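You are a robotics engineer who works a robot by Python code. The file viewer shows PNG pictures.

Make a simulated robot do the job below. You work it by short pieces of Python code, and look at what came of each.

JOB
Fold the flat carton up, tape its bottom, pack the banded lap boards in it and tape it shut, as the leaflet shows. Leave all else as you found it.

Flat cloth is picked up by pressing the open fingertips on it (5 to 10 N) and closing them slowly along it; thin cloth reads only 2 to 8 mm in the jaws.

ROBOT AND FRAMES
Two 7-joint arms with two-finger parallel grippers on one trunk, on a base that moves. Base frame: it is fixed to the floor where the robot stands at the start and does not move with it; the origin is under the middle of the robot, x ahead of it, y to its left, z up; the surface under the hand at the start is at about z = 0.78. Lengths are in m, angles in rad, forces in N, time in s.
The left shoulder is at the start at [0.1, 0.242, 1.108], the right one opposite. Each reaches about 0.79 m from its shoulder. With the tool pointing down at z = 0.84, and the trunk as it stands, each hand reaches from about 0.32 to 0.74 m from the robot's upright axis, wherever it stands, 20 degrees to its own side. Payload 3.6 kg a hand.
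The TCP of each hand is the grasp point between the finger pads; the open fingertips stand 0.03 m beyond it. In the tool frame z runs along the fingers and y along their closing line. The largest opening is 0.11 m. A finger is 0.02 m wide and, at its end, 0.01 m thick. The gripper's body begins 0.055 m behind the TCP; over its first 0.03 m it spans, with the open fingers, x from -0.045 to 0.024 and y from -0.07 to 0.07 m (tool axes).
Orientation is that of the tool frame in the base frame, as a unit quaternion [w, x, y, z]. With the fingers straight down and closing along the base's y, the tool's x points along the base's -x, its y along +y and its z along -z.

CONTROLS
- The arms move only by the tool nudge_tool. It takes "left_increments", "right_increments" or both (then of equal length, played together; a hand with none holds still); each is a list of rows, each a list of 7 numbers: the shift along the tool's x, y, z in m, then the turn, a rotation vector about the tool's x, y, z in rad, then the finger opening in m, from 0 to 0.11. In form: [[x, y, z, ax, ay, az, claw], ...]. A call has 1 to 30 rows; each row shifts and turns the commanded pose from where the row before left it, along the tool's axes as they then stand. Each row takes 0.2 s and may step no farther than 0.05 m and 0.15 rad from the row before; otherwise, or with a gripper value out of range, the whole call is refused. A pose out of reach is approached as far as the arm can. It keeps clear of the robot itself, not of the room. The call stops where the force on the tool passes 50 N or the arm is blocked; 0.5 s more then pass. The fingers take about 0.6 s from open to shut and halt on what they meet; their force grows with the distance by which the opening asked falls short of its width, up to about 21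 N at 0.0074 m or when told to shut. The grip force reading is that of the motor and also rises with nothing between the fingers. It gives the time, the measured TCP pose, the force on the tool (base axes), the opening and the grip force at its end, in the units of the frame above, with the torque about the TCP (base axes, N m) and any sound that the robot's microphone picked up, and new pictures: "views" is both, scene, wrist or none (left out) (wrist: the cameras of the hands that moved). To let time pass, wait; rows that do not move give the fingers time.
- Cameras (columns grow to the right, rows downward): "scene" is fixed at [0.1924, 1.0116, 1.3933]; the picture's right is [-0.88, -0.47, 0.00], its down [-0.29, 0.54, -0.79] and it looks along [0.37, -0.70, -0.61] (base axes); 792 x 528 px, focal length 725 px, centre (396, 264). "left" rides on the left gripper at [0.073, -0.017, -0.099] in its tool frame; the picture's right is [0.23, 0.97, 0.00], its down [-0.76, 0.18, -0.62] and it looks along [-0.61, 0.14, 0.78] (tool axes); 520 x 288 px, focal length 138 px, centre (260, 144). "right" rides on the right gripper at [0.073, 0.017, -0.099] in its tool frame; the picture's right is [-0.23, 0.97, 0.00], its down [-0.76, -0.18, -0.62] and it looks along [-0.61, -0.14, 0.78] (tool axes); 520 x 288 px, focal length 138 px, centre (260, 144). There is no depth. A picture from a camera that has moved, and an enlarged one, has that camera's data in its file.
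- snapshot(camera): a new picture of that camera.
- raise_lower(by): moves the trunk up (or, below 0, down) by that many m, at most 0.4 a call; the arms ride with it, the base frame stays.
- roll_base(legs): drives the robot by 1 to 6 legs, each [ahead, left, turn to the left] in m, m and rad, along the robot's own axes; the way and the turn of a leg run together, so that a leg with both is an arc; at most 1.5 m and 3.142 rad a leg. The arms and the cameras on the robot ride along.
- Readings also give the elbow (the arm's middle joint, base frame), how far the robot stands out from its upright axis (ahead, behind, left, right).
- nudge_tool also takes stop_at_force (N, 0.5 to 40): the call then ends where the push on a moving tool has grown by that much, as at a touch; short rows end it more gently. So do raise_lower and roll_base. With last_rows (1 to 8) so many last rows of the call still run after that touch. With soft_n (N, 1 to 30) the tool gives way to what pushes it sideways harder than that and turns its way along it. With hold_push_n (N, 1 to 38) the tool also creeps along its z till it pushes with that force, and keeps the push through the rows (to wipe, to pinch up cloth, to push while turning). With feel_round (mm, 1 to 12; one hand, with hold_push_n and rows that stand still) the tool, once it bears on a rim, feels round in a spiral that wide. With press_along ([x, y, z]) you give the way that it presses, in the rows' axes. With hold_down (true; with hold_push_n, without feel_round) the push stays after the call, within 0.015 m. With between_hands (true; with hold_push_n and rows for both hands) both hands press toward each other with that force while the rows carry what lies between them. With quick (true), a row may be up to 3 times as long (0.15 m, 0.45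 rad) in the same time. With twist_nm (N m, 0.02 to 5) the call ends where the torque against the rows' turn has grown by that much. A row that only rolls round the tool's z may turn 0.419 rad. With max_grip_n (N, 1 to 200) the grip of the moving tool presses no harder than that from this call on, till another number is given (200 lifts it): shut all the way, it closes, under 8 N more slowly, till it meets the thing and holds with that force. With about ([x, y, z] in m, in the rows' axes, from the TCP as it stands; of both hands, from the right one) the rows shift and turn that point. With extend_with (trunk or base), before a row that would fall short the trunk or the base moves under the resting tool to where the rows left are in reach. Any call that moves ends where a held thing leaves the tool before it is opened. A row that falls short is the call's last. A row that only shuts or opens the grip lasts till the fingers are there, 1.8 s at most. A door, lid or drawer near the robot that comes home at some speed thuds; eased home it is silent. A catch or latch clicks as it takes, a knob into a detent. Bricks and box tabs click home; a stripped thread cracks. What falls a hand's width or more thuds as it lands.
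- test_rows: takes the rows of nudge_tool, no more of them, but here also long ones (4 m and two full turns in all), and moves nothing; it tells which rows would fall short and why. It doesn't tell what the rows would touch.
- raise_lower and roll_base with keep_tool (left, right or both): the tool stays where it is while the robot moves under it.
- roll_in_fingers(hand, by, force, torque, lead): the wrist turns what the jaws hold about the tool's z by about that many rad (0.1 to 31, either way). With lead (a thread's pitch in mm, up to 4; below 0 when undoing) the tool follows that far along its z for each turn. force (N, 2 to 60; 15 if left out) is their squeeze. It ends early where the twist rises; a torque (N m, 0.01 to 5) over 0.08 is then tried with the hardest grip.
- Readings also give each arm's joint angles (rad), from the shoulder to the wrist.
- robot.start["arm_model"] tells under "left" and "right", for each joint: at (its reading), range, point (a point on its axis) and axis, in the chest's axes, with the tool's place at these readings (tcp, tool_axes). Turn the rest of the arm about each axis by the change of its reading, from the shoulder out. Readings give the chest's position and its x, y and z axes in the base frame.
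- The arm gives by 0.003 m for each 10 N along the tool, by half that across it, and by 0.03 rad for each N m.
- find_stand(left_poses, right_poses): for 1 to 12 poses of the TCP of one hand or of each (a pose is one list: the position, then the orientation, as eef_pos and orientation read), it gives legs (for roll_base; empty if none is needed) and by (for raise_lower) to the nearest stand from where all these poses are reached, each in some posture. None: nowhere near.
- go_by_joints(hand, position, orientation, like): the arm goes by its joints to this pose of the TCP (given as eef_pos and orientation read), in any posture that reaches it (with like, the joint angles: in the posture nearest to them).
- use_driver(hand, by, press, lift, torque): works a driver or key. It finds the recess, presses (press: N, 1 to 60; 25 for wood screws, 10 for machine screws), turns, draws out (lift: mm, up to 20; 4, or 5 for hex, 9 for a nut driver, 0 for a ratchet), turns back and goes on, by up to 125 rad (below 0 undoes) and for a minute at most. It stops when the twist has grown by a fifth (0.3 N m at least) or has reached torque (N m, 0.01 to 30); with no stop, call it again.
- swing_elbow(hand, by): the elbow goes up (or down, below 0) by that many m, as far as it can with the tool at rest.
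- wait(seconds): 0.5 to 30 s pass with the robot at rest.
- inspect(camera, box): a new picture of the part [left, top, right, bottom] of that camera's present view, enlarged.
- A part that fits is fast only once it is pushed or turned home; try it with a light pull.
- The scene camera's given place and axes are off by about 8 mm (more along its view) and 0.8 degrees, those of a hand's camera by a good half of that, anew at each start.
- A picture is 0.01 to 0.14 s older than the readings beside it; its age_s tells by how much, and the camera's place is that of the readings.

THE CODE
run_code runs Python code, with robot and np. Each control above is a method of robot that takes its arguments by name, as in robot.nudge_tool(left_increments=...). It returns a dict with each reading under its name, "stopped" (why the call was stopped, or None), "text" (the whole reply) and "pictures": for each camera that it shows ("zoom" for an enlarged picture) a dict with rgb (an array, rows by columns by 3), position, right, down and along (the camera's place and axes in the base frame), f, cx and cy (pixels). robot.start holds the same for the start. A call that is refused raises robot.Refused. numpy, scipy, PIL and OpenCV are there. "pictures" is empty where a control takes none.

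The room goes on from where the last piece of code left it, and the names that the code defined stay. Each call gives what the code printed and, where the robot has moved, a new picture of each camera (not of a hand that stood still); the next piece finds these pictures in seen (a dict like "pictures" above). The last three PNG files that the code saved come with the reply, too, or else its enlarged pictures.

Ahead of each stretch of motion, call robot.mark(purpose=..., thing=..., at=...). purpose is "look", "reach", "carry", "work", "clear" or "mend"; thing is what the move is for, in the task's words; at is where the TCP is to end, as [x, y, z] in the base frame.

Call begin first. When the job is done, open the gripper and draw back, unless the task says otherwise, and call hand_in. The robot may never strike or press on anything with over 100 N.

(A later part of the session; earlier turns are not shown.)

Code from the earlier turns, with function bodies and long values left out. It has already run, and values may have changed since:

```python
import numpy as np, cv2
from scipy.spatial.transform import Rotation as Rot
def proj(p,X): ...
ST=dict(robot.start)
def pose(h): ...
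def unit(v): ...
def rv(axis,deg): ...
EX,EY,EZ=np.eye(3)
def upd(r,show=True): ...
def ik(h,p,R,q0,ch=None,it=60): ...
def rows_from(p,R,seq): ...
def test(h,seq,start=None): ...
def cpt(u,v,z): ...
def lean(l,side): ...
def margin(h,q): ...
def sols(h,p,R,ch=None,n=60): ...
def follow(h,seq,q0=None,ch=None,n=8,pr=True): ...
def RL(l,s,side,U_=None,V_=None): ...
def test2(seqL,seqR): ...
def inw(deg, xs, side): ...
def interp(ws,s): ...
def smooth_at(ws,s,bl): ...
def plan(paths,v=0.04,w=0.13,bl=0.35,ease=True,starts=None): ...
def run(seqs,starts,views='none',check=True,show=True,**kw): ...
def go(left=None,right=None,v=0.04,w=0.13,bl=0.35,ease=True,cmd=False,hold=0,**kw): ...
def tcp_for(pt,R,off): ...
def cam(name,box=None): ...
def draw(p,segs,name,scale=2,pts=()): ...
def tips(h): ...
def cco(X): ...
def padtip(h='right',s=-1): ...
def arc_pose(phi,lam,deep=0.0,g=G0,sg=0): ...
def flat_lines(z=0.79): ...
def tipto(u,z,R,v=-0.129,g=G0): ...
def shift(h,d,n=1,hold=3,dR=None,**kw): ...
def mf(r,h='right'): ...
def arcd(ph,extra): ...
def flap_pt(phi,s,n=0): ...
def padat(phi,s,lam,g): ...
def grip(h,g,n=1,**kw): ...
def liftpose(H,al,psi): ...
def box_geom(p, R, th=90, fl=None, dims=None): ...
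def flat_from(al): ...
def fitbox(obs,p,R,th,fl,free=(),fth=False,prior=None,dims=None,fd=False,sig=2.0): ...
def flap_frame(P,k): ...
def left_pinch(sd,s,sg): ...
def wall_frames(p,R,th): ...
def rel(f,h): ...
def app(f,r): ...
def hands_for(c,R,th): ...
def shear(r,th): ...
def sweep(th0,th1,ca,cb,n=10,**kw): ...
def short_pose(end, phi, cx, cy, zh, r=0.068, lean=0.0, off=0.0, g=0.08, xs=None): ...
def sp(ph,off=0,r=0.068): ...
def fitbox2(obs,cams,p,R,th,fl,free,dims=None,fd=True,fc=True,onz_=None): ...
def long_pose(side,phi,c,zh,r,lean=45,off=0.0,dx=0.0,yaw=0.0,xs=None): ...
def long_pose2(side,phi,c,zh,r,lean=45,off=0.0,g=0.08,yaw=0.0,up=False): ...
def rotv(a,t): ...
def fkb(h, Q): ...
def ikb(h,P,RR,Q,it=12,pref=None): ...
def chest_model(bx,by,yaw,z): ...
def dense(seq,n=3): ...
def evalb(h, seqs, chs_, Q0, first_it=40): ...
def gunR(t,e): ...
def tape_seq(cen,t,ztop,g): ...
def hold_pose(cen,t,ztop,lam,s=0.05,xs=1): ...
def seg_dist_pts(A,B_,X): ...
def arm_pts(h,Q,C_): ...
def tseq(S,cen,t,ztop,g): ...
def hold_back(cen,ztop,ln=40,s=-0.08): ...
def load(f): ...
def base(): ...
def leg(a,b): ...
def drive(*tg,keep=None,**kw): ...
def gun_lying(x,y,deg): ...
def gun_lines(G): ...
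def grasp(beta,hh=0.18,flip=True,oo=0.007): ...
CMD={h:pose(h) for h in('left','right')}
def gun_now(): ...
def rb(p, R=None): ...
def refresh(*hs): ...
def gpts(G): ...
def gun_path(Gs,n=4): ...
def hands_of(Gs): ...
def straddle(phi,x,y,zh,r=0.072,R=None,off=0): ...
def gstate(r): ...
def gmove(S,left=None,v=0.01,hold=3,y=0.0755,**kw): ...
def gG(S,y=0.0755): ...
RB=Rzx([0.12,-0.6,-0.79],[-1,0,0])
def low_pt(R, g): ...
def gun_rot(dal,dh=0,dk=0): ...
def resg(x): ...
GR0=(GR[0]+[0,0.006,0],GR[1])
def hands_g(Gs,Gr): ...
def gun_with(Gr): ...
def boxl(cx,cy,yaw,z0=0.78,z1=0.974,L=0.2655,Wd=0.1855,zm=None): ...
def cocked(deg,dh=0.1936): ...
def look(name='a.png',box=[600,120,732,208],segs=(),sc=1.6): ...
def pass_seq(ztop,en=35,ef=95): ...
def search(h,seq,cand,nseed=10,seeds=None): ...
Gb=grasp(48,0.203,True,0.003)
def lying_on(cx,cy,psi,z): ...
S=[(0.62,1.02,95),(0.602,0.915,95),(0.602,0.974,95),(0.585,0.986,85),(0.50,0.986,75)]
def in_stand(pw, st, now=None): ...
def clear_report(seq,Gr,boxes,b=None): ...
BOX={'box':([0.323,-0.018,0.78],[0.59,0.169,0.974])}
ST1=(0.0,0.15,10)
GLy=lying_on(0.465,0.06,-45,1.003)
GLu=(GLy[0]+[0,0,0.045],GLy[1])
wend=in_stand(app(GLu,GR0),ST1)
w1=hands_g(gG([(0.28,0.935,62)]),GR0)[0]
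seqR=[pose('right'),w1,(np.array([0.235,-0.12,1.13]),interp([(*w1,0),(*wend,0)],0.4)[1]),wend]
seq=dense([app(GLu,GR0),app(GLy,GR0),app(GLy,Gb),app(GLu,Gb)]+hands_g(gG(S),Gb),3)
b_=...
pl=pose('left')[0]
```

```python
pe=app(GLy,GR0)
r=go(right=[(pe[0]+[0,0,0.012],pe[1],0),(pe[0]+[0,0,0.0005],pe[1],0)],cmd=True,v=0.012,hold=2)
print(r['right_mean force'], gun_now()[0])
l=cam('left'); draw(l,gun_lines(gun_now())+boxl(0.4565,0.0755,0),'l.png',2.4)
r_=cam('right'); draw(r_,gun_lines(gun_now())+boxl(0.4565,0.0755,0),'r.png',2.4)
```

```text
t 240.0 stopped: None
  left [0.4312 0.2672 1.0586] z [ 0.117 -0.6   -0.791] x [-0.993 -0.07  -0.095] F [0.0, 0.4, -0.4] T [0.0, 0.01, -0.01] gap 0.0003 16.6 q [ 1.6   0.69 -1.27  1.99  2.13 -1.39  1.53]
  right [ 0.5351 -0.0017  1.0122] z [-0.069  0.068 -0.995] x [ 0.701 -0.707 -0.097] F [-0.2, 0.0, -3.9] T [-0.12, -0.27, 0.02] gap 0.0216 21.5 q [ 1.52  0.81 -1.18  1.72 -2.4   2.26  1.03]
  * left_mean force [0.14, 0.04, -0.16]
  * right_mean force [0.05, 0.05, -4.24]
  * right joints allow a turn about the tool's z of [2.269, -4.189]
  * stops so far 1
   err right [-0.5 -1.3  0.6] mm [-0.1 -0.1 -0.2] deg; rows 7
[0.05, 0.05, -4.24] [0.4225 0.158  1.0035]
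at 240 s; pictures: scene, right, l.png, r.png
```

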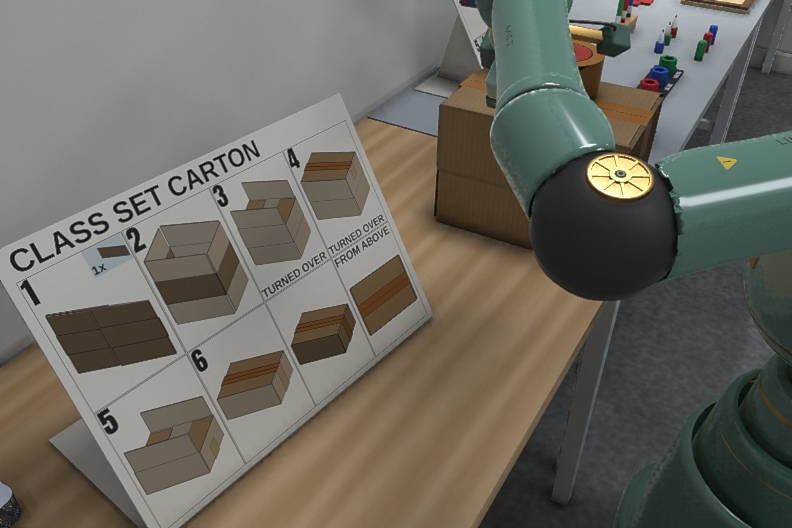

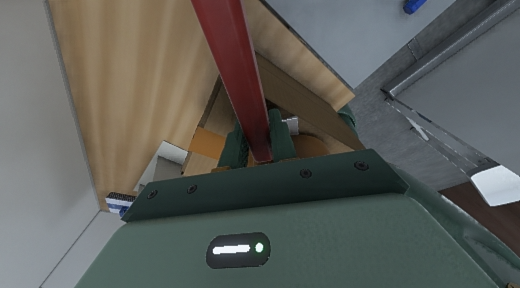

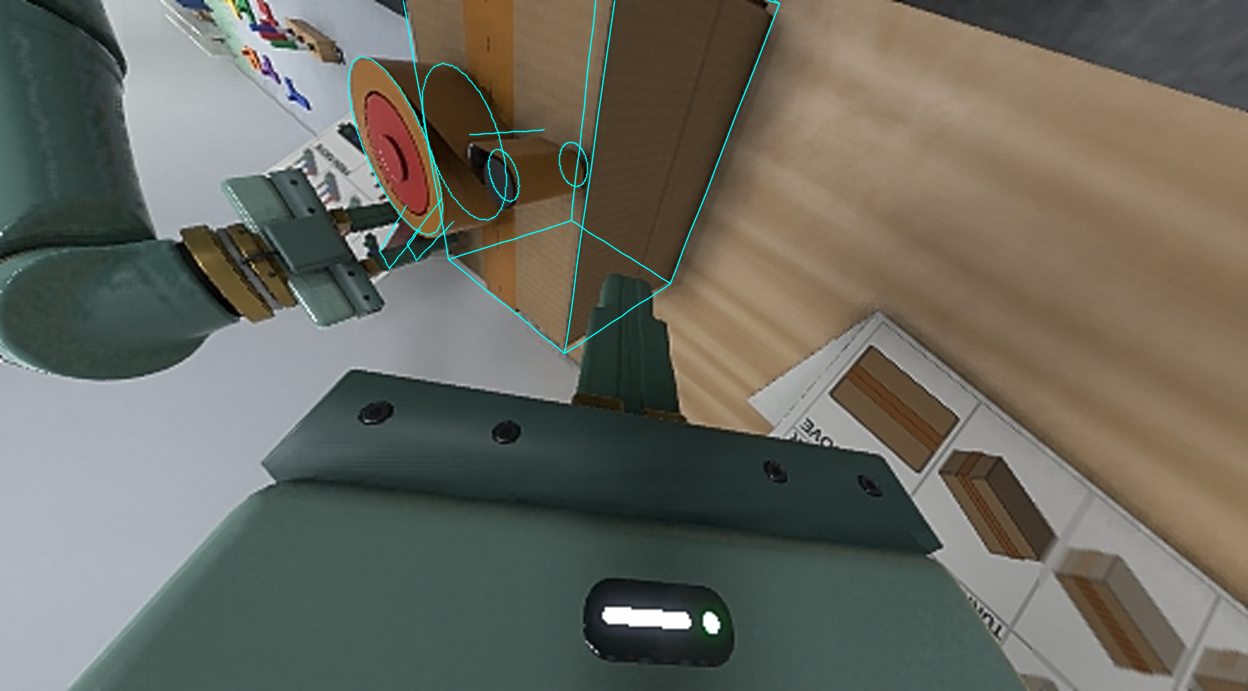

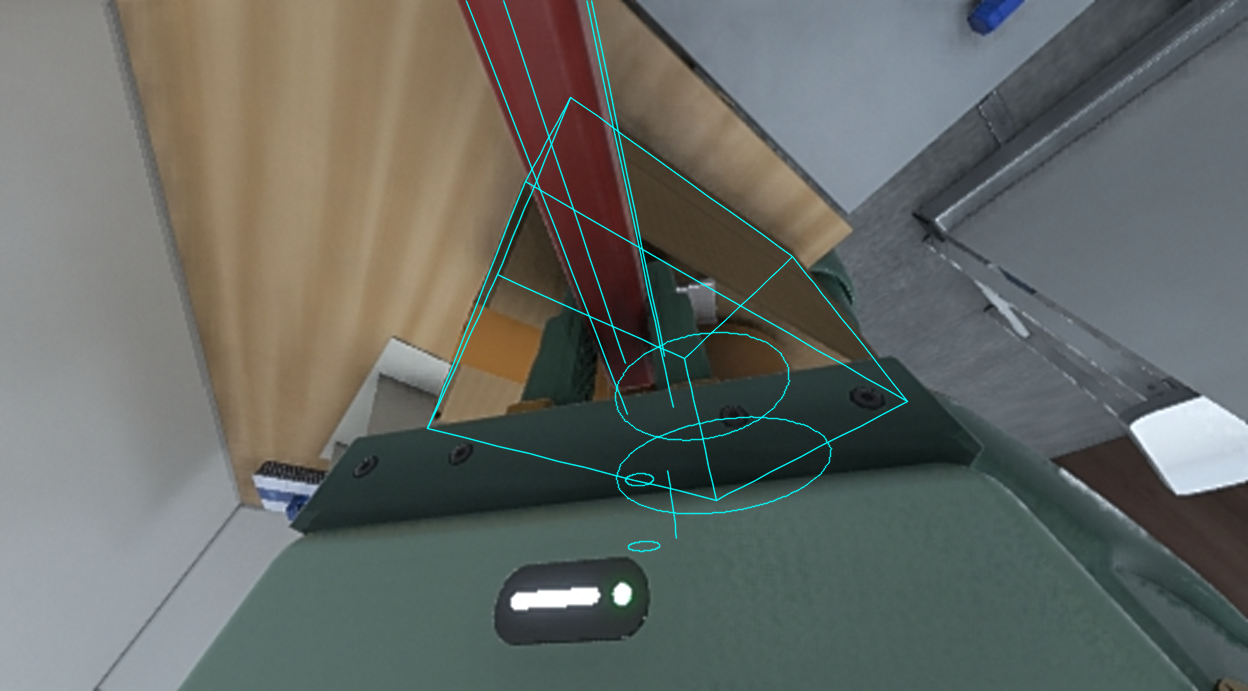

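```python
r=go(right=[(pe[0]+[0,0,-0.009],pe[1],0)],cmd=True,v=0.002,hold=0,stop_at_force=3.5)
print(gun_now()[0])
l=cam('left',[120,0,300,130]); draw(l,gun_lines(gun_now()),'l.png',2)
```

```text
t 241.3 stopped: stopped in row 4 (right hand): the force on the tool changed by as much as was asked; the commanded pose now lies on the row's line, as far along as the tool got
  left [0.4311 0.2672 1.0586] z [ 0.117 -0.6   -0.791] x [-0.993 -0.07  -0.095] F [-0.4, -0.5, -0.4] T [0.0, 0.03, 0.0] gap 0.0003 16.9 q [ 1.6   0.69 -1.27  1.99  2.13 -1.39  1.53]
  right [ 0.535  -0.0007  1.0107] z [-0.069  0.068 -0.995] x [ 0.701 -0.707 -0.097] F [0.5, 0.5, -3.7] T [-0.15, -0.3, -0.05] gap 0.0216 21.2 q [ 1.52  0.81 -1.18  1.72 -2.4   2.26  1.04]
  * right joints allow a turn about the tool's z of [2.269, -4.189]
  * stops so far 1
  * stopped in row 4 (right hand) the force on the tool changed by as much as was asked; the commanded pose now lies on the row's line, as far along as the tool got
   err right [-0.6 -0.3  8.6] mm [-0.1 -0.1 -0.2] deg; rows 7
[0.4224 0.159  1.002 ]
at 241 s; pictures: scene, l.png
```

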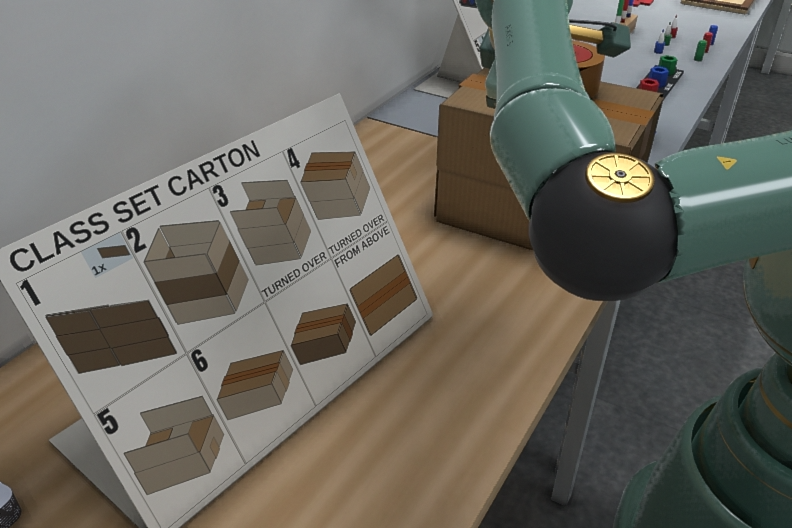

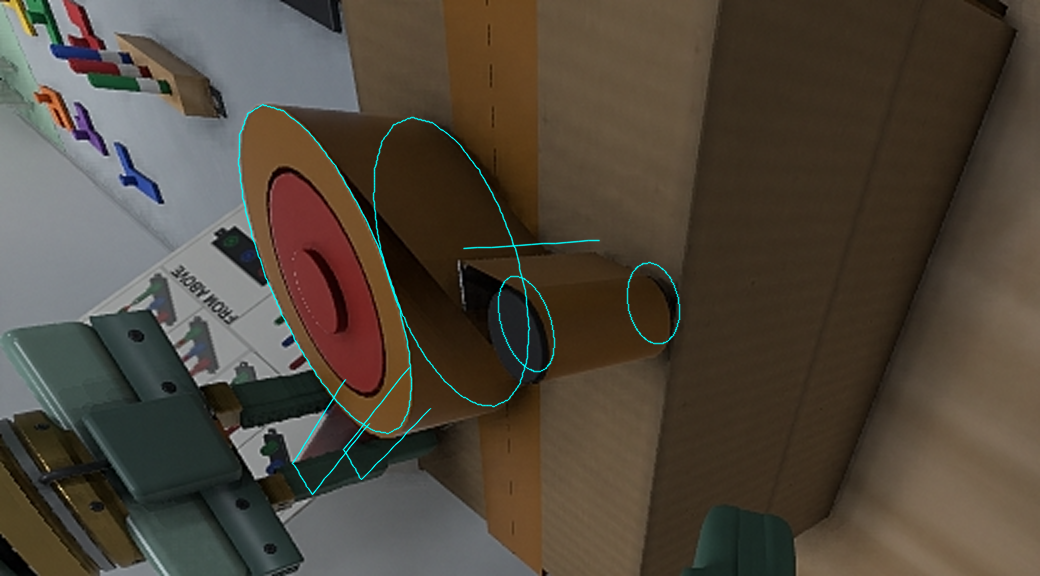

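```python
CMD['right']=pose('right')
GLn=(np.array([*gun_now()[0][:2],1.003]),gun_now()[1])
hh=GLn[1][:,1].copy(); hh[2]=0; hh=unit(hh); GLn=(GLn[0],np.stack([np.cross(hh,EZ),hh,EZ],1))
robot.mark(purpose='reach',thing='tape gun handle, slanted grip',at=[float(x) for x in app(GLn,Gb)[0]])
r=grip('right',0.042)
r=go(right=[(*app(GLn,grasp(26,0.199,True,0.009)),0.042),(*app(GLn,Gb),0.042)],cmd=True,v=0.02,w=0.13,hold=1)
r_=cam('right'); draw(r_,gun_lines(GLn)+boxl(0.4565,0.0755,0),'r.png',2.4)
l=cam('left',[60,0,300,170]); draw(l,gun_lines(GLn),'l.png',2)
```

```text
t 241.8 stopped: None
  left [0.431  0.2673 1.0586] z [ 0.119 -0.6   -0.791] x [-0.993 -0.07  -0.096] F [0.6, 1.2, 0.2] T [-0.01, -0.05, 0.02] gap 0.0003 16.5 q [ 1.6   0.69 -1.27  1.99  2.13 -1.39  1.53]
  right [ 0.5338 -0.      1.0106] z [-0.067  0.067 -0.995] x [ 0.7   -0.708 -0.095] F [-0.4, -0.3, -0.6] T [0.0, -0.01, 0.0] gap 0.0421 0.0 q [ 1.52  0.81 -1.18  1.73 -2.4   2.26  1.04]
  * left_mean force [0.13, 0.21, 0.0]
  * right_mean force [0.14, -0.14, -1.28]
  * right joints allow a turn about the tool's z of [2.269, -4.189]
  * stops so far 1
t 243.8 stopped: None
  left [0.431  0.2673 1.0587] z [ 0.119 -0.6   -0.791] x [-0.993 -0.07  -0.096] F [-0.5, 0.5, 0.0] T [-0.03, -0.01, -0.02] gap 0.0003 16.6 q [ 1.6   0.69 -1.27  1.99  2.13 -1.39  1.53]
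  right [ 0.5417 -0.0066  1.0059] z [-0.526  0.525 -0.669] x [ 0.475 -0.47  -0.743] F [-0.7, 0.4, -0.1] T [-0.01, -0.03, 0.01] gap 0.0421 0.0 q [ 1.39  0.76 -1.06  1.21 -1.93  2.36  0.63]
  * right joints allow a turn about the tool's z of [2.618, -3.665]
  * stops so far 1
   err right [-1.2  0.9 -0.1] mm [ 0.1 -0.1  0.3] deg; rows 8
at 244 s; pictures: scene, right, r.png, l.png
```

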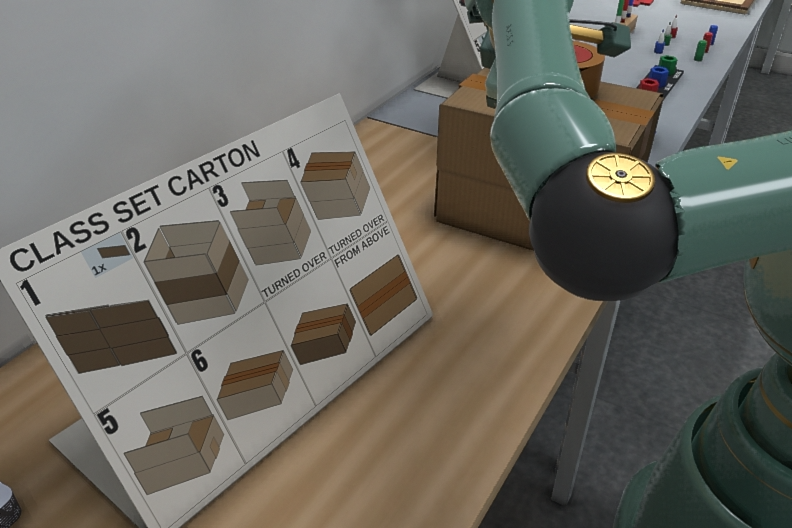

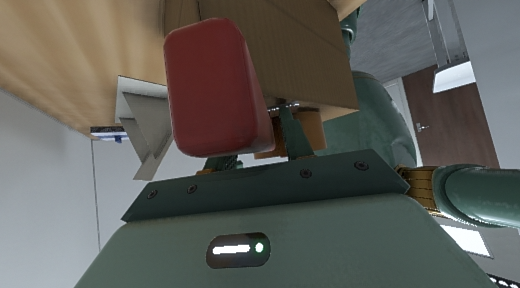

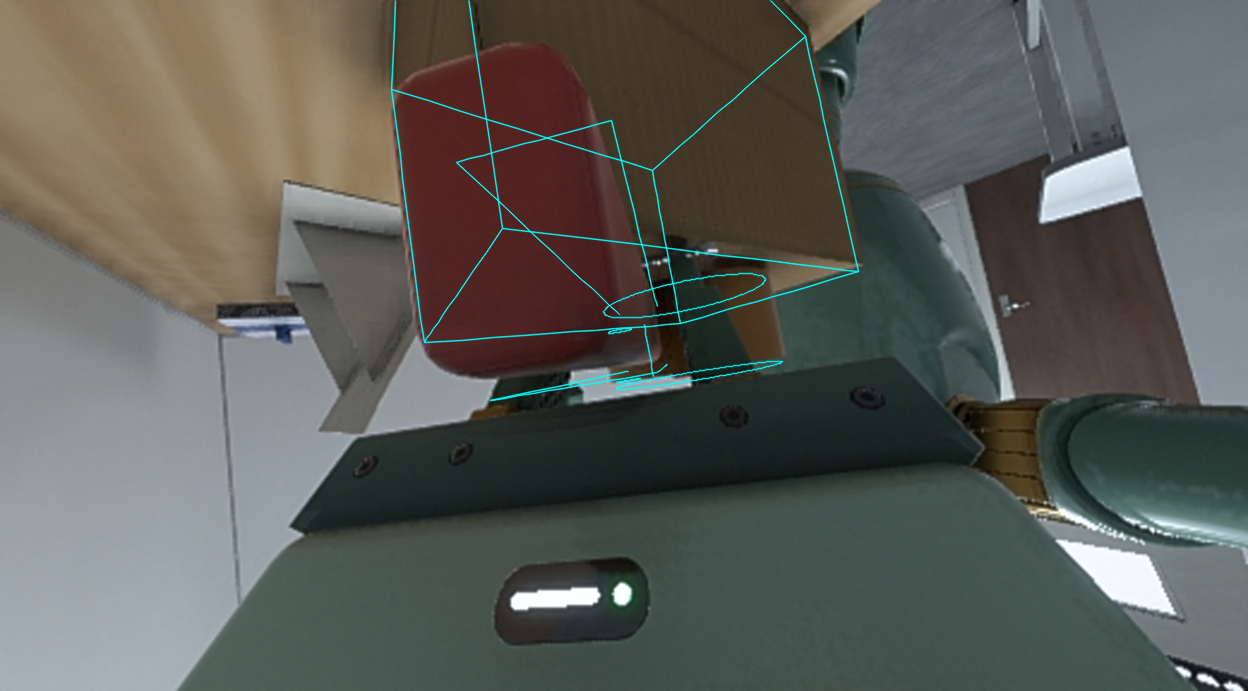

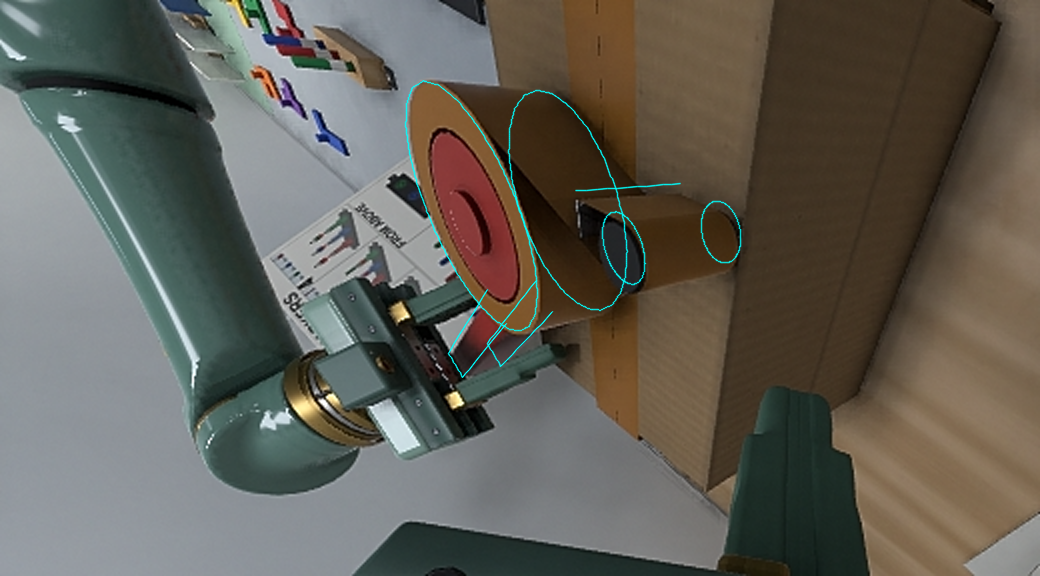

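```python
r=grip('right',0.0,n=2)
Gb_=rel(GLn,pose('right')); print(Gb_); GR=Gb_
def cam_at(h,p,R):
    c=seen[h] if h in seen else None
    m={'right':([0.073,0.017,-0.099],[-0.23,0.97,0],[-0.76,-0.18,-0.62],[-0.61,-0.14,0.78]),'left':([0.073,-0.017,-0.099],[0.23,0.97,0],[-0.76,0.18,-0.62],[-0.61,0.14,0.78])}[h]
    return dict(position=p+R@np.array(m[0]),right=R@unit(m[1]),down=R@unit(m[2]),along=R@unit(m[3]),f=138,cx=260,cy=144)
legp=np.array([[0.59,0.0755,z] for z in(0.97,0.94,0.912)])
A=(*app((GLn[0]+[0,0,0.05],GLn[1]),GR),0); Bv=(*app(gG([(0.625,1.0,95)])[0],GR),0)
print(A[0],Bv[0],np.degrees(Rot.from_matrix(A[1].T@Bv[1]).magnitude()))
for s_ in np.linspace(0,1,9):
    w=interp([A,Bv],s_); c=cam_at('right',w[0],w[1]); Rg=w[1]@GR[1].T; X=gpts((w[0]-Rg@GR[0],Rg))
    print(round(s_,2),c['position'].round(3),proj(c,legp).round().tolist(),'zmin',X[:,2].min().round(3),'roller',(w[0]-Rg@GR[0]).round(3))
```

```text
t 244.9 stopped: None
  left [0.4299 0.2673 1.058 ] z [ 0.119 -0.6   -0.791] x [-0.993 -0.07  -0.096] F [-0.4, -0.7, 0.9] T [0.02, 0.01, -0.01] gap 0.0003 16.7 q [ 1.6   0.69 -1.27  1.99  2.13 -1.39  1.53]
  right [ 0.5439 -0.007   1.0044] z [-0.528  0.526 -0.667] x [ 0.473 -0.47  -0.745] F [-0.7, -0.1, 0.2] T [-0.01, 0.02, 0.05] gap 0.0217 20.9 q [ 1.38  0.76 -1.06  1.21 -1.93  2.36  0.63]
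  * left_mean force [0.18, -0.01, 0.01]
  * right_mean force [-0.58, 0.19, 0.24]
  * right joints allow a turn about the tool's z of [2.618, -3.665]
  * stops so far 1
(array([0.0309, 0.2033, 0.0014]), array([[-0.0044,  1.    ,  0.0035],
       [ 0.667 ,  0.0055, -0.745 ],
       [-0.745 , -0.0009, -0.667 ]]))
[ 0.5439 -0.007   1.0544] [0.6735 0.0741 1.1999] 145.32813770003006
0.0 [ 0.619 -0.105  1.066] [[179.0, 88.0], [175.0, 64.0], [172.0, 43.0]] zmin 1.028 roller [0.422 0.159 1.053]
0.12 [ 0.651 -0.079  1.093] [[203.0, 56.0], [205.0, 34.0], [208.0, 14.0]] zmin 1.019 roller [0.408 0.141 1.057]
0.25 [ 0.677 -0.051  1.124] [[238.0, 44.0], [244.0, 27.0], [250.0, 12.0]] zmin 1.01 roller [0.404 0.119 1.052]
0.38 [ 0.696 -0.023  1.159] [[268.0, 53.0], [276.0, 42.0], [282.0, 32.0]] zmin 1.003 roller [0.412 0.096 1.042]
0.5 [0.708 0.003 1.195] [[286.0, 74.0], [293.0, 67.0], [298.0, 62.0]] zmin 0.999 roller [0.434 0.076 1.027]
0.62 [0.713 0.025 1.231] [[290.0, 98.0], [295.0, 95.0], [300.0, 91.0]] zmin 0.991 roller [0.469 0.063 1.013]
0.75 [0.712 0.043 1.265] [[283.0, 120.0], [288.0, 118.0], [292.0, 117.0]] zmin 0.984 roller [0.514 0.057 1.002]
0.88 [0.707 0.056 1.295] [[270.0, 138.0], [273.0, 137.0], [276.0, 136.0]] zmin 0.982 roller [0.567 0.061 0.997]
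1.0 [0.7   0.062 1.321] [[250.0, 151.0], [253.0, 151.0], [256.0, 150.0]] zmin 0.988 roller [0.625 0.075 1.   ]
at 245 s; pictures: scene, right
```

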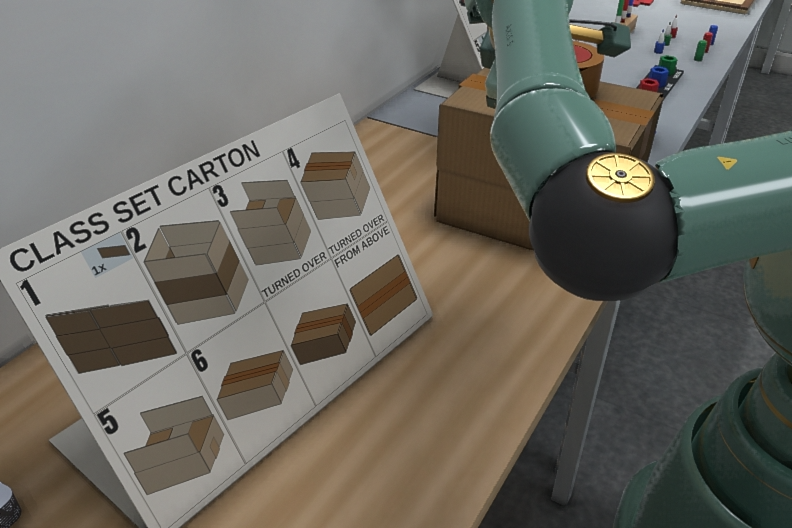

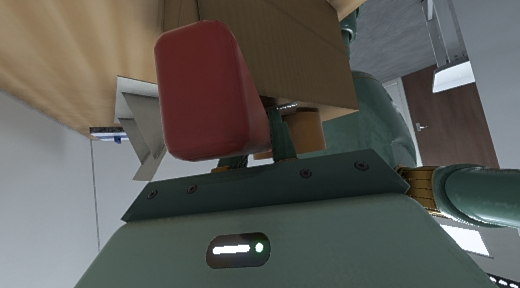

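```python
CMD['right']=pose('right')
robot.mark(purpose='carry',thing='tape gun to the far end wall of the carton',at=[0.6735,0.074,1.2])
wm=interp([A,Bv],0.43); wm=(wm[0]+[0,0,0.012],wm[1],0)
r=go(right=[(A[0]-[0,0,0.01],A[1],0),wm],cmd=True,v=0.03,w=0.13,hold=1)
r_=cam('right',[235,15,355,115]); rgb=np.clip((r_['rgb'].astype(float)/255)**0.6*300,0,255).astype(np.uint8); r_=dict(r_); r_['rgb']=rgb
draw(r_,[[[0.59,0.11,z],[0.59,0.125,z]] for z in(0.974,0.954,0.934,0.914)],'r.png',2.2)
```

```text
t 247.3 stopped: None
  left [0.4303 0.2672 1.0579] z [ 0.117 -0.6   -0.791] x [-0.993 -0.07  -0.095] F [0.5, -0.2, -0.1] T [0.0, -0.03, 0.0] gap 0.0003 16.2 q [ 1.6   0.69 -1.27  1.99  2.13 -1.39  1.53]
  right [0.5991 0.0275 1.1293] z [-0.32   0.461 -0.827] x [ 0.938  0.279 -0.207] F [0.7, 0.4, -3.9] T [0.0, -0.29, 0.02] gap 0.0217 21.0 q [ 1.81  0.6  -1.27  1.   -1.96  2.37 -0.36]
  * right joints allow a turn about the tool's z of [3.665, -2.618]
  * stops so far 1
   err right [-0.5 -0.4  0.3] mm [-0.2  0.1 -0.3] deg; rows 12
at 247 s; pictures: scene, right, r.png
```

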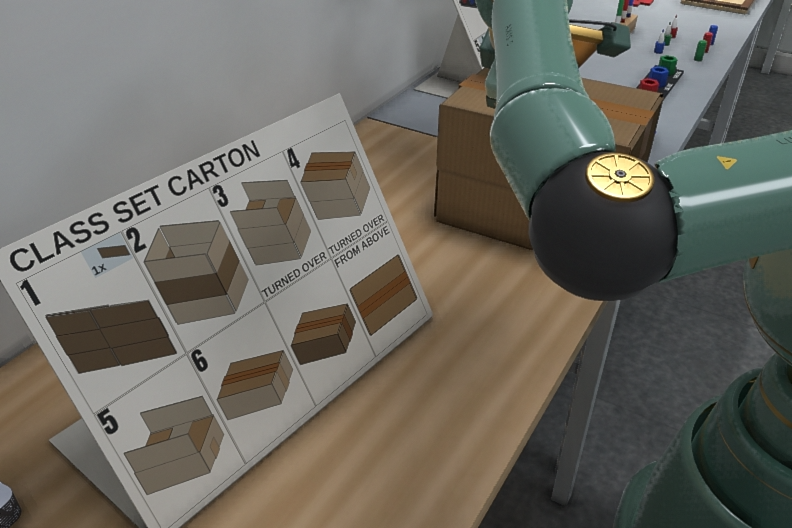

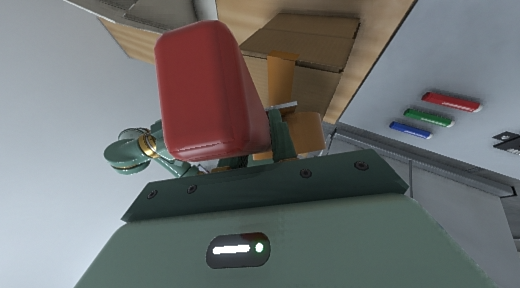

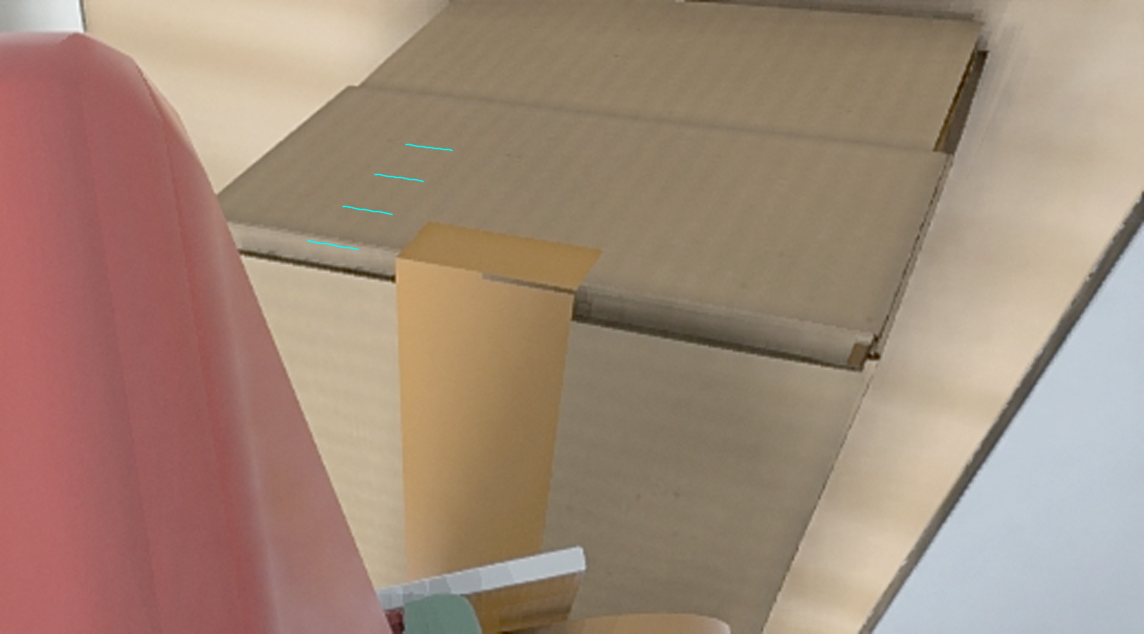

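```python
w2=app(gG([(0.632,1.01,95)])[0],GR); w3=app(gG([(0.618,0.955,95)])[0],GR); w4=app(gG([(0.611,0.918,95)])[0],GR)
wa=interp([A,Bv],0.72); wa=(wa[0]+[0,0,0.018],wa[1],0)
clear_report([CMD['right'],wa,w2,w3,w4],GR,BOX)
r=go(right=[wa,(*w2,0),(*w3,0),(*w4,0)],left=[(np.array([0.44,0.235,1.05]),RB,0),(np.array([0.45,0.165,1.02]),RB,0),(np.array([0.45,0.158,1.002]),RB,0),(np.array([0.45,0.158,0.993]),RB,0)],cmd=True,v=0.025,w=0.13,hold=2,show=False); gstate(r); print(r['right_joint angles'],r['right_ft_torque'])
l=cam('left'); draw(l,gun_lines(gun_now())+boxl(0.4565,0.0755,0),'l.png',2.4)
```

```text
{'chest': 0.404, 'zmin': 0.906, 'box': 0.009}
t 251.5 None | roller [0.6087 0.0769 0.919 ] e 95.4 F [0.1 0.2 0.3] T [-0.02  0.01  0.01] gap 0.0217 | left [0.4502 0.1568 1.0002] [ 1.3  0.2 16.1] []
[1.691, 0.543, -1.091, 0.951, -1.831, 1.897, -1.51] [-0.03, 0.05, 0.01]
at 252 s; pictures: scene, right, left, l.png
```

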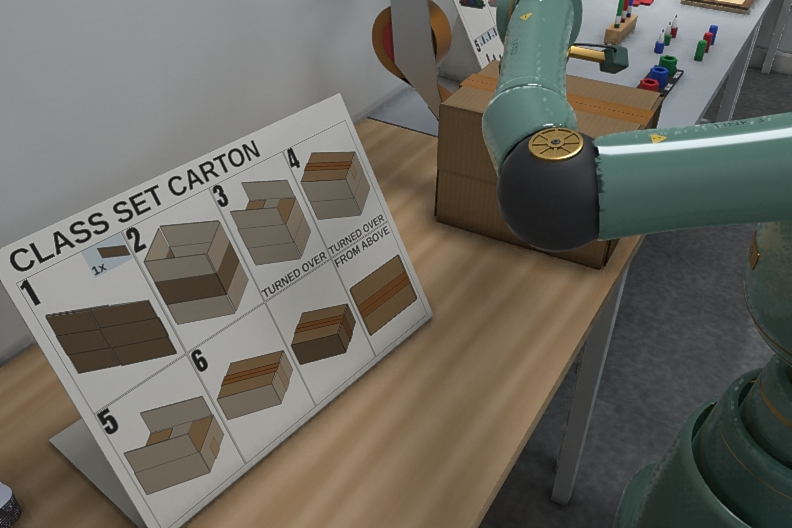

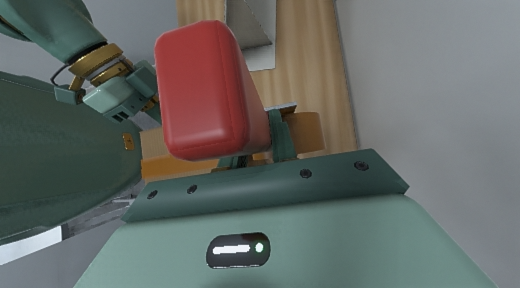

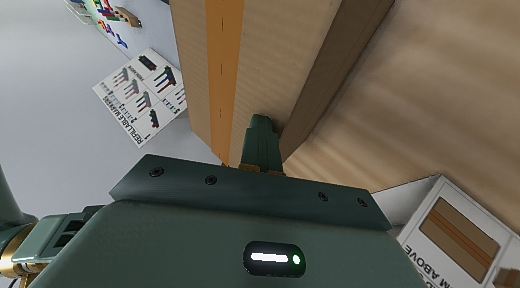

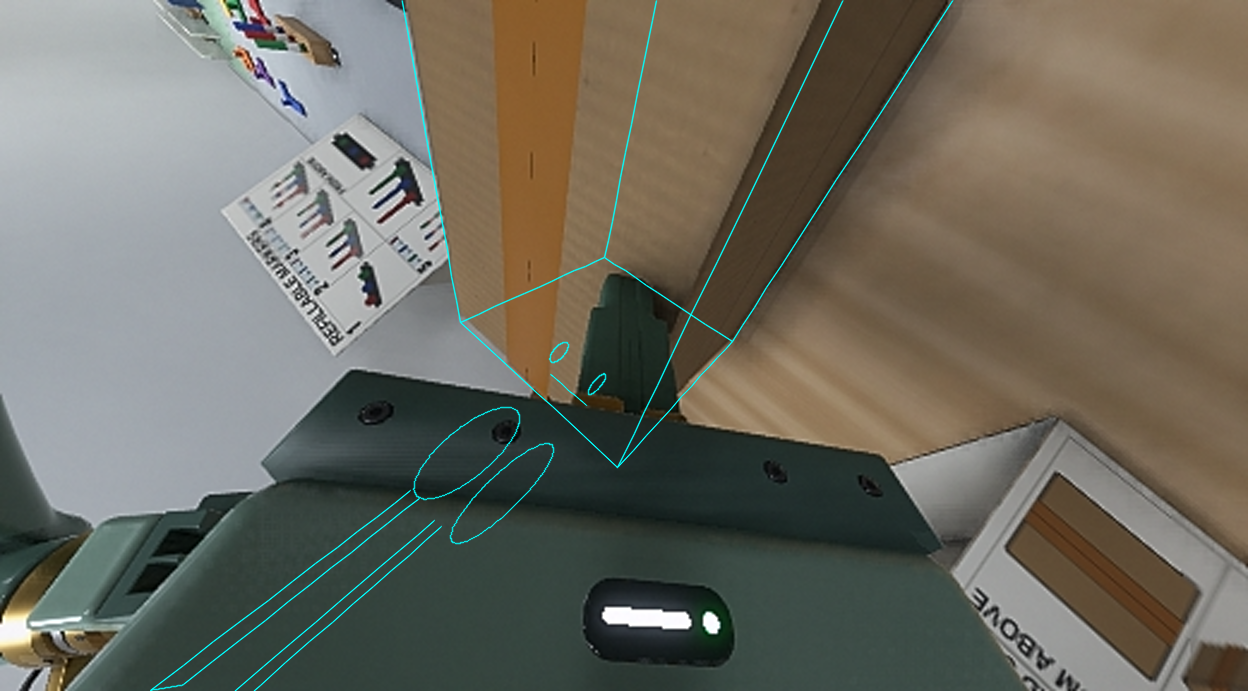

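```python
robot.mark(purpose='work',thing='tape leg on the far end wall',at=[float(x) for x in app(gG([(0.59,0.974,95)])[0],GR)[0]])
r=gmove([(0.593,0.918,95)],v=0.005,hold=3); print(r['right_ft_torque'], r.get('heard'))
```

```text
t 253.2 None | roller [0.6001 0.078  0.9178] e 93.5 F [4.3 0.  0.3] T [-0.   -0.79 -0.02] gap 0.0218 | left [0.4502 0.1569 1.0002] [ 0.6  0.2 16.2] []
[-0.01, -0.74, -0.02] None
at 253 s; pictures: scene, right
```

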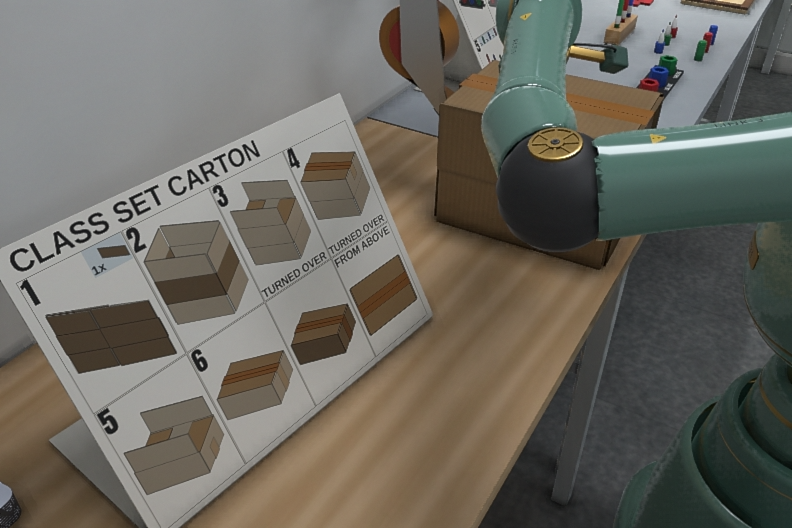

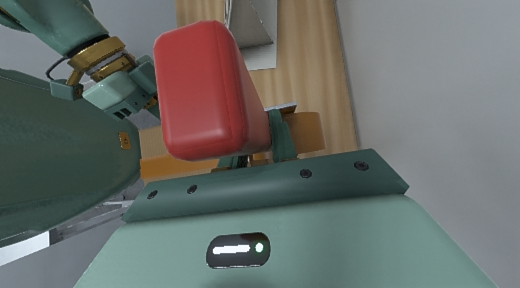

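```python
r=gmove([(0.589,0.918,95.5)],v=0.002,hold=3); print(r['right_ft_torque'], r.get('heard'))
```

```text
t 254.3 None | roller [0.5973 0.0762 0.9172] e 93.7 F [5.3 0.6 0.5] T [ 0.07 -1.   -0.07] gap 0.0221 | left [0.4502 0.1569 1.0002] [ 0.8  0.  16.3] []
[0.07, -0.95, -0.07] None
at 254 s; pictures: scene
```

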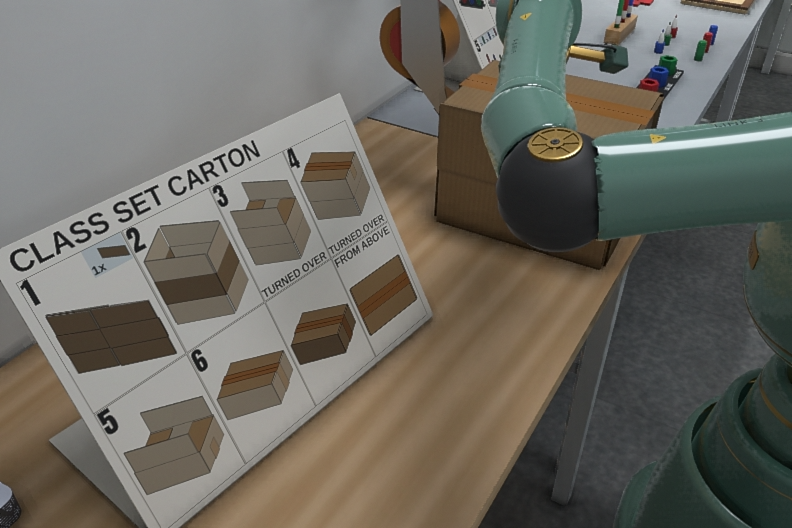

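```python
r=gmove([(0.585,0.918,96.5),(0.585,0.926,96.5)],v=0.003,hold=2); print(r['right_ft_torque'], r.get('heard'))
r=gmove([(0.585,0.942,96.5)],v=0.005,hold=2); print(r['right_ft_torque'], r.get('heard'))
```

```text
t 255.8 None | roller [0.5917 0.0743 0.9264] e 94.8 F [ 4.6 -0.3 -0.4] T [-0.05 -0.91 -0.07] gap 0.0228 | left [0.4501 0.1569 1.0003] [-0.1  0.6 15.9] [('heard', 'rip')]
[-0.05, -0.87, -0.07] rip
t 257.3 None | roller [0.5918 0.0751 0.9422] e 95.0 F [ 4.  -0.1 -0.1] T [-0.07 -0.85 -0.02] gap 0.0228 | left [0.4501 0.1569 1.0002] [ 0.4  0.2 15.8] [('heard', 'rip')]
[-0.07, -0.81, -0.02] rip
at 257 s; pictures: scene, right
```

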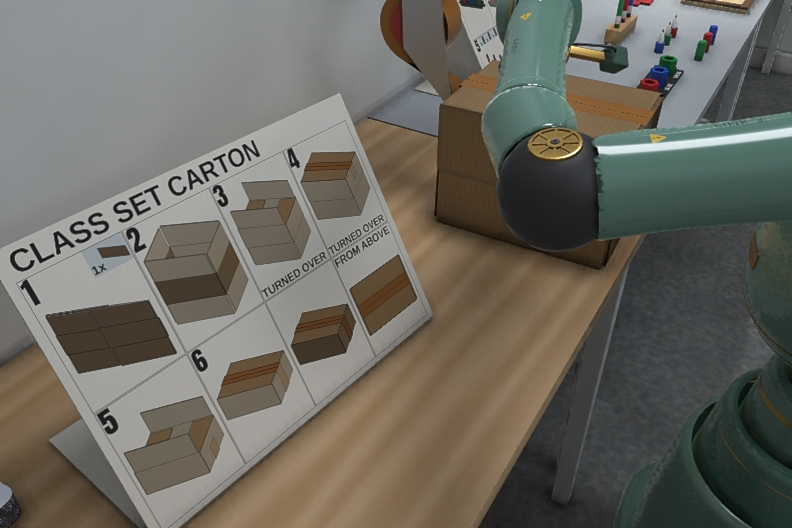

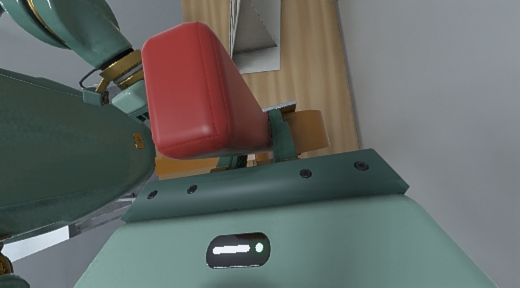

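```python
for ee in(100,108):
    S2=[(0.582,0.945,97),(0.586,0.962,97),(0.596,0.977,96),(0.592,0.9845,96),(0.578,0.9835,96),(0.46,0.9835,ee),(0.33,0.9835,ee),(0.303,0.985,ee),(0.303,0.965,ee)]
    hs=hands_of(gG(S2)); follow('right',hs[4:]); test2(None,hs)
```

```text
[ 1.79  0.58 -1.09  1.05 -1.82  1.99 -1.42] err 0.000 elbow [ 0.414 -0.176  1.199]
   [ 1.63  0.78 -0.93  1.62 -1.74  1.91 -1.  ] err 0.000 elbow [ 0.388 -0.236  1.162]
   [ 1.5   0.93 -0.73  2.15 -1.63  1.78 -0.57] err 0.000 elbow [ 0.358 -0.276  1.144]
   [ 1.49  0.94 -0.68  2.24 -1.6   1.76 -0.48] err 0.000 elbow [ 0.355 -0.28   1.144]
   [ 1.43  0.97 -0.69  2.28 -1.61  1.71 -0.49] err 0.000 elbow [ 0.348 -0.286  1.133]
every row is in reach
   [ 1.79  0.58 -1.09  1.05 -1.82  1.99 -1.42] err 0.000 elbow [ 0.414 -0.176  1.199]
   [ 1.66  0.71 -0.99  1.4  -1.72  2.01 -1.11] err 0.000 elbow [ 0.399 -0.215  1.165]
   [ 1.48  0.9  -0.77  2.01 -1.6   1.83 -0.65] err 0.000 elbow [ 0.364 -0.267  1.135]
   [ 1.46  0.92 -0.73  2.11 -1.57  1.8  -0.56] err 0.000 elbow [ 0.359 -0.273  1.133]
   [ 1.4   0.94 -0.74  2.14 -1.58  1.76 -0.57] err 0.000 elbow [ 0.353 -0.278  1.123]
every row is in reach
at 257 s; pictures: scene
```

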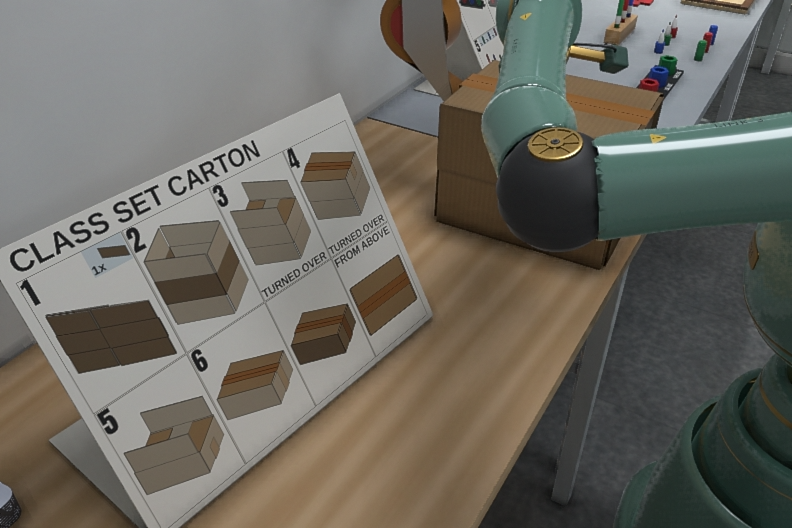

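```python
r=gmove([(0.5815,0.944,97),(0.583,0.958,97),(0.590,0.972,96.5),(0.592,0.982,96),(0.586,0.9855,96),(0.565,0.9835,96)],v=0.006,hold=2); print(r['right_ft_torque'], r.get('heard'))
q=look('a.png',[360,0,560,135],gun_lines(gun_now()),1.4)
```

```text
t 260.4 None | roller [0.5637 0.0753 0.984 ] e 96.3 F [-0.  -0.1  0. ] T [-0.    0.01  0.01] gap 0.022 | left [0.45   0.157  1.0003] [ 0.9  0.8 15.1] [('heard', 'rip')]
[-0.01, 0.04, 0.01] rip
at 260 s; pictures: scene, right, a.png
```

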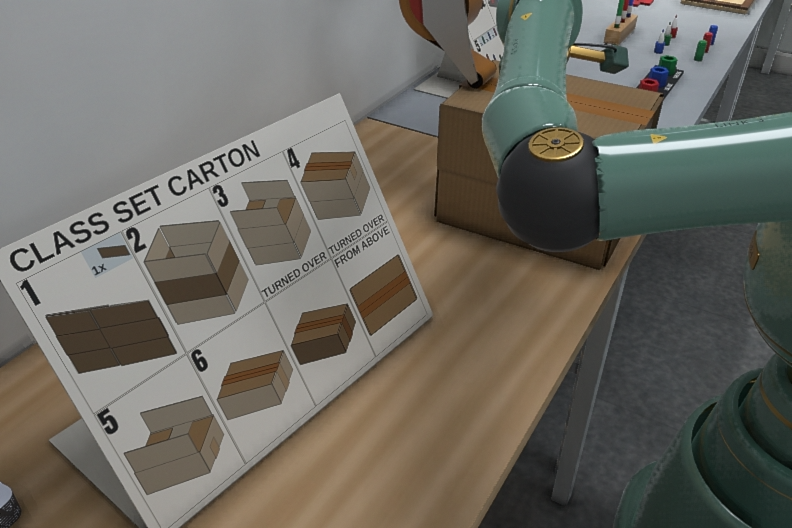

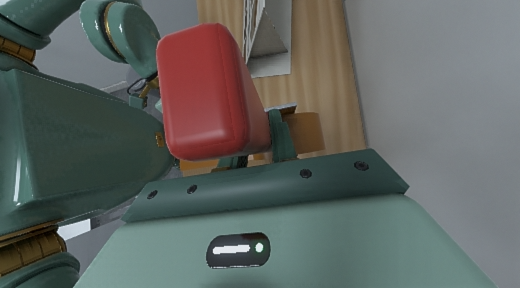

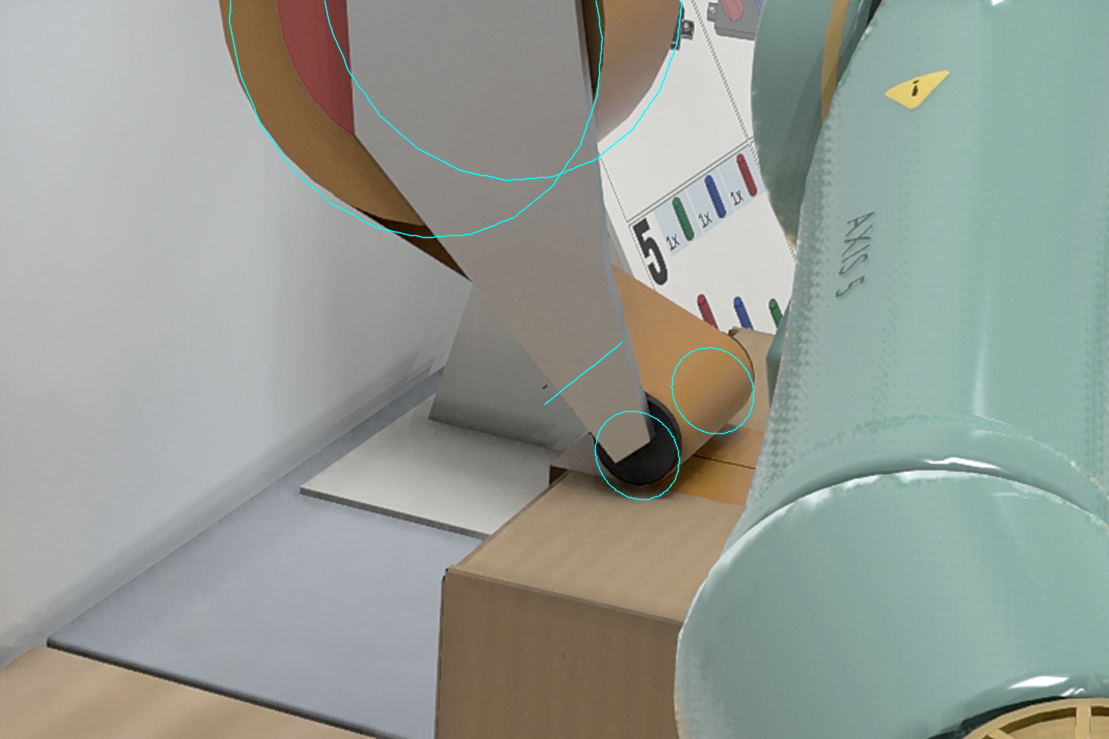

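```python
r=gmove([(0.565,0.9765,97)],v=0.003,hold=2); print(r['right_ft_torque'], r.get('heard'))
Fz=r['right_mean force'][2]+4.2; zc=0.9765-float(np.clip((7-Fz)*0.0005,-0.002,0.003)); print(zc)
r=gmove([(0.46,zc,100),(0.340,zc,103)],v=0.018,hold=1); print(r['right_ft_torque'], r.get('heard'))
q=look('a.png',[570,40,720,140],gun_lines(gun_now()),1.4)
```

```text
t 261.9 None | roller [0.5595 0.0753 0.9831] e 97.7 F [ 1.5  0.5 13.4] T [-0.08  0.47  0.  ] gap 0.022 | left [0.45   0.1569 1.0002] [ 1.8  0.9 15.4] [('heard', 'rip')]
[-0.09, 0.49, 0.0] rip
0.9785
t 264.8 None | roller [0.3357 0.0755 0.9829] e 103.5 F [0.4 0.3 7.5] T [-0.04  0.43 -0.02] gap 0.022 | left [0.4499 0.1567 1.0003] [ 1.1  0.4 14.9] [('heard', 'rip, rip')]
[-0.04, 0.42, -0.02] rip, rip
at 265 s; pictures: scene, right, a.png
```

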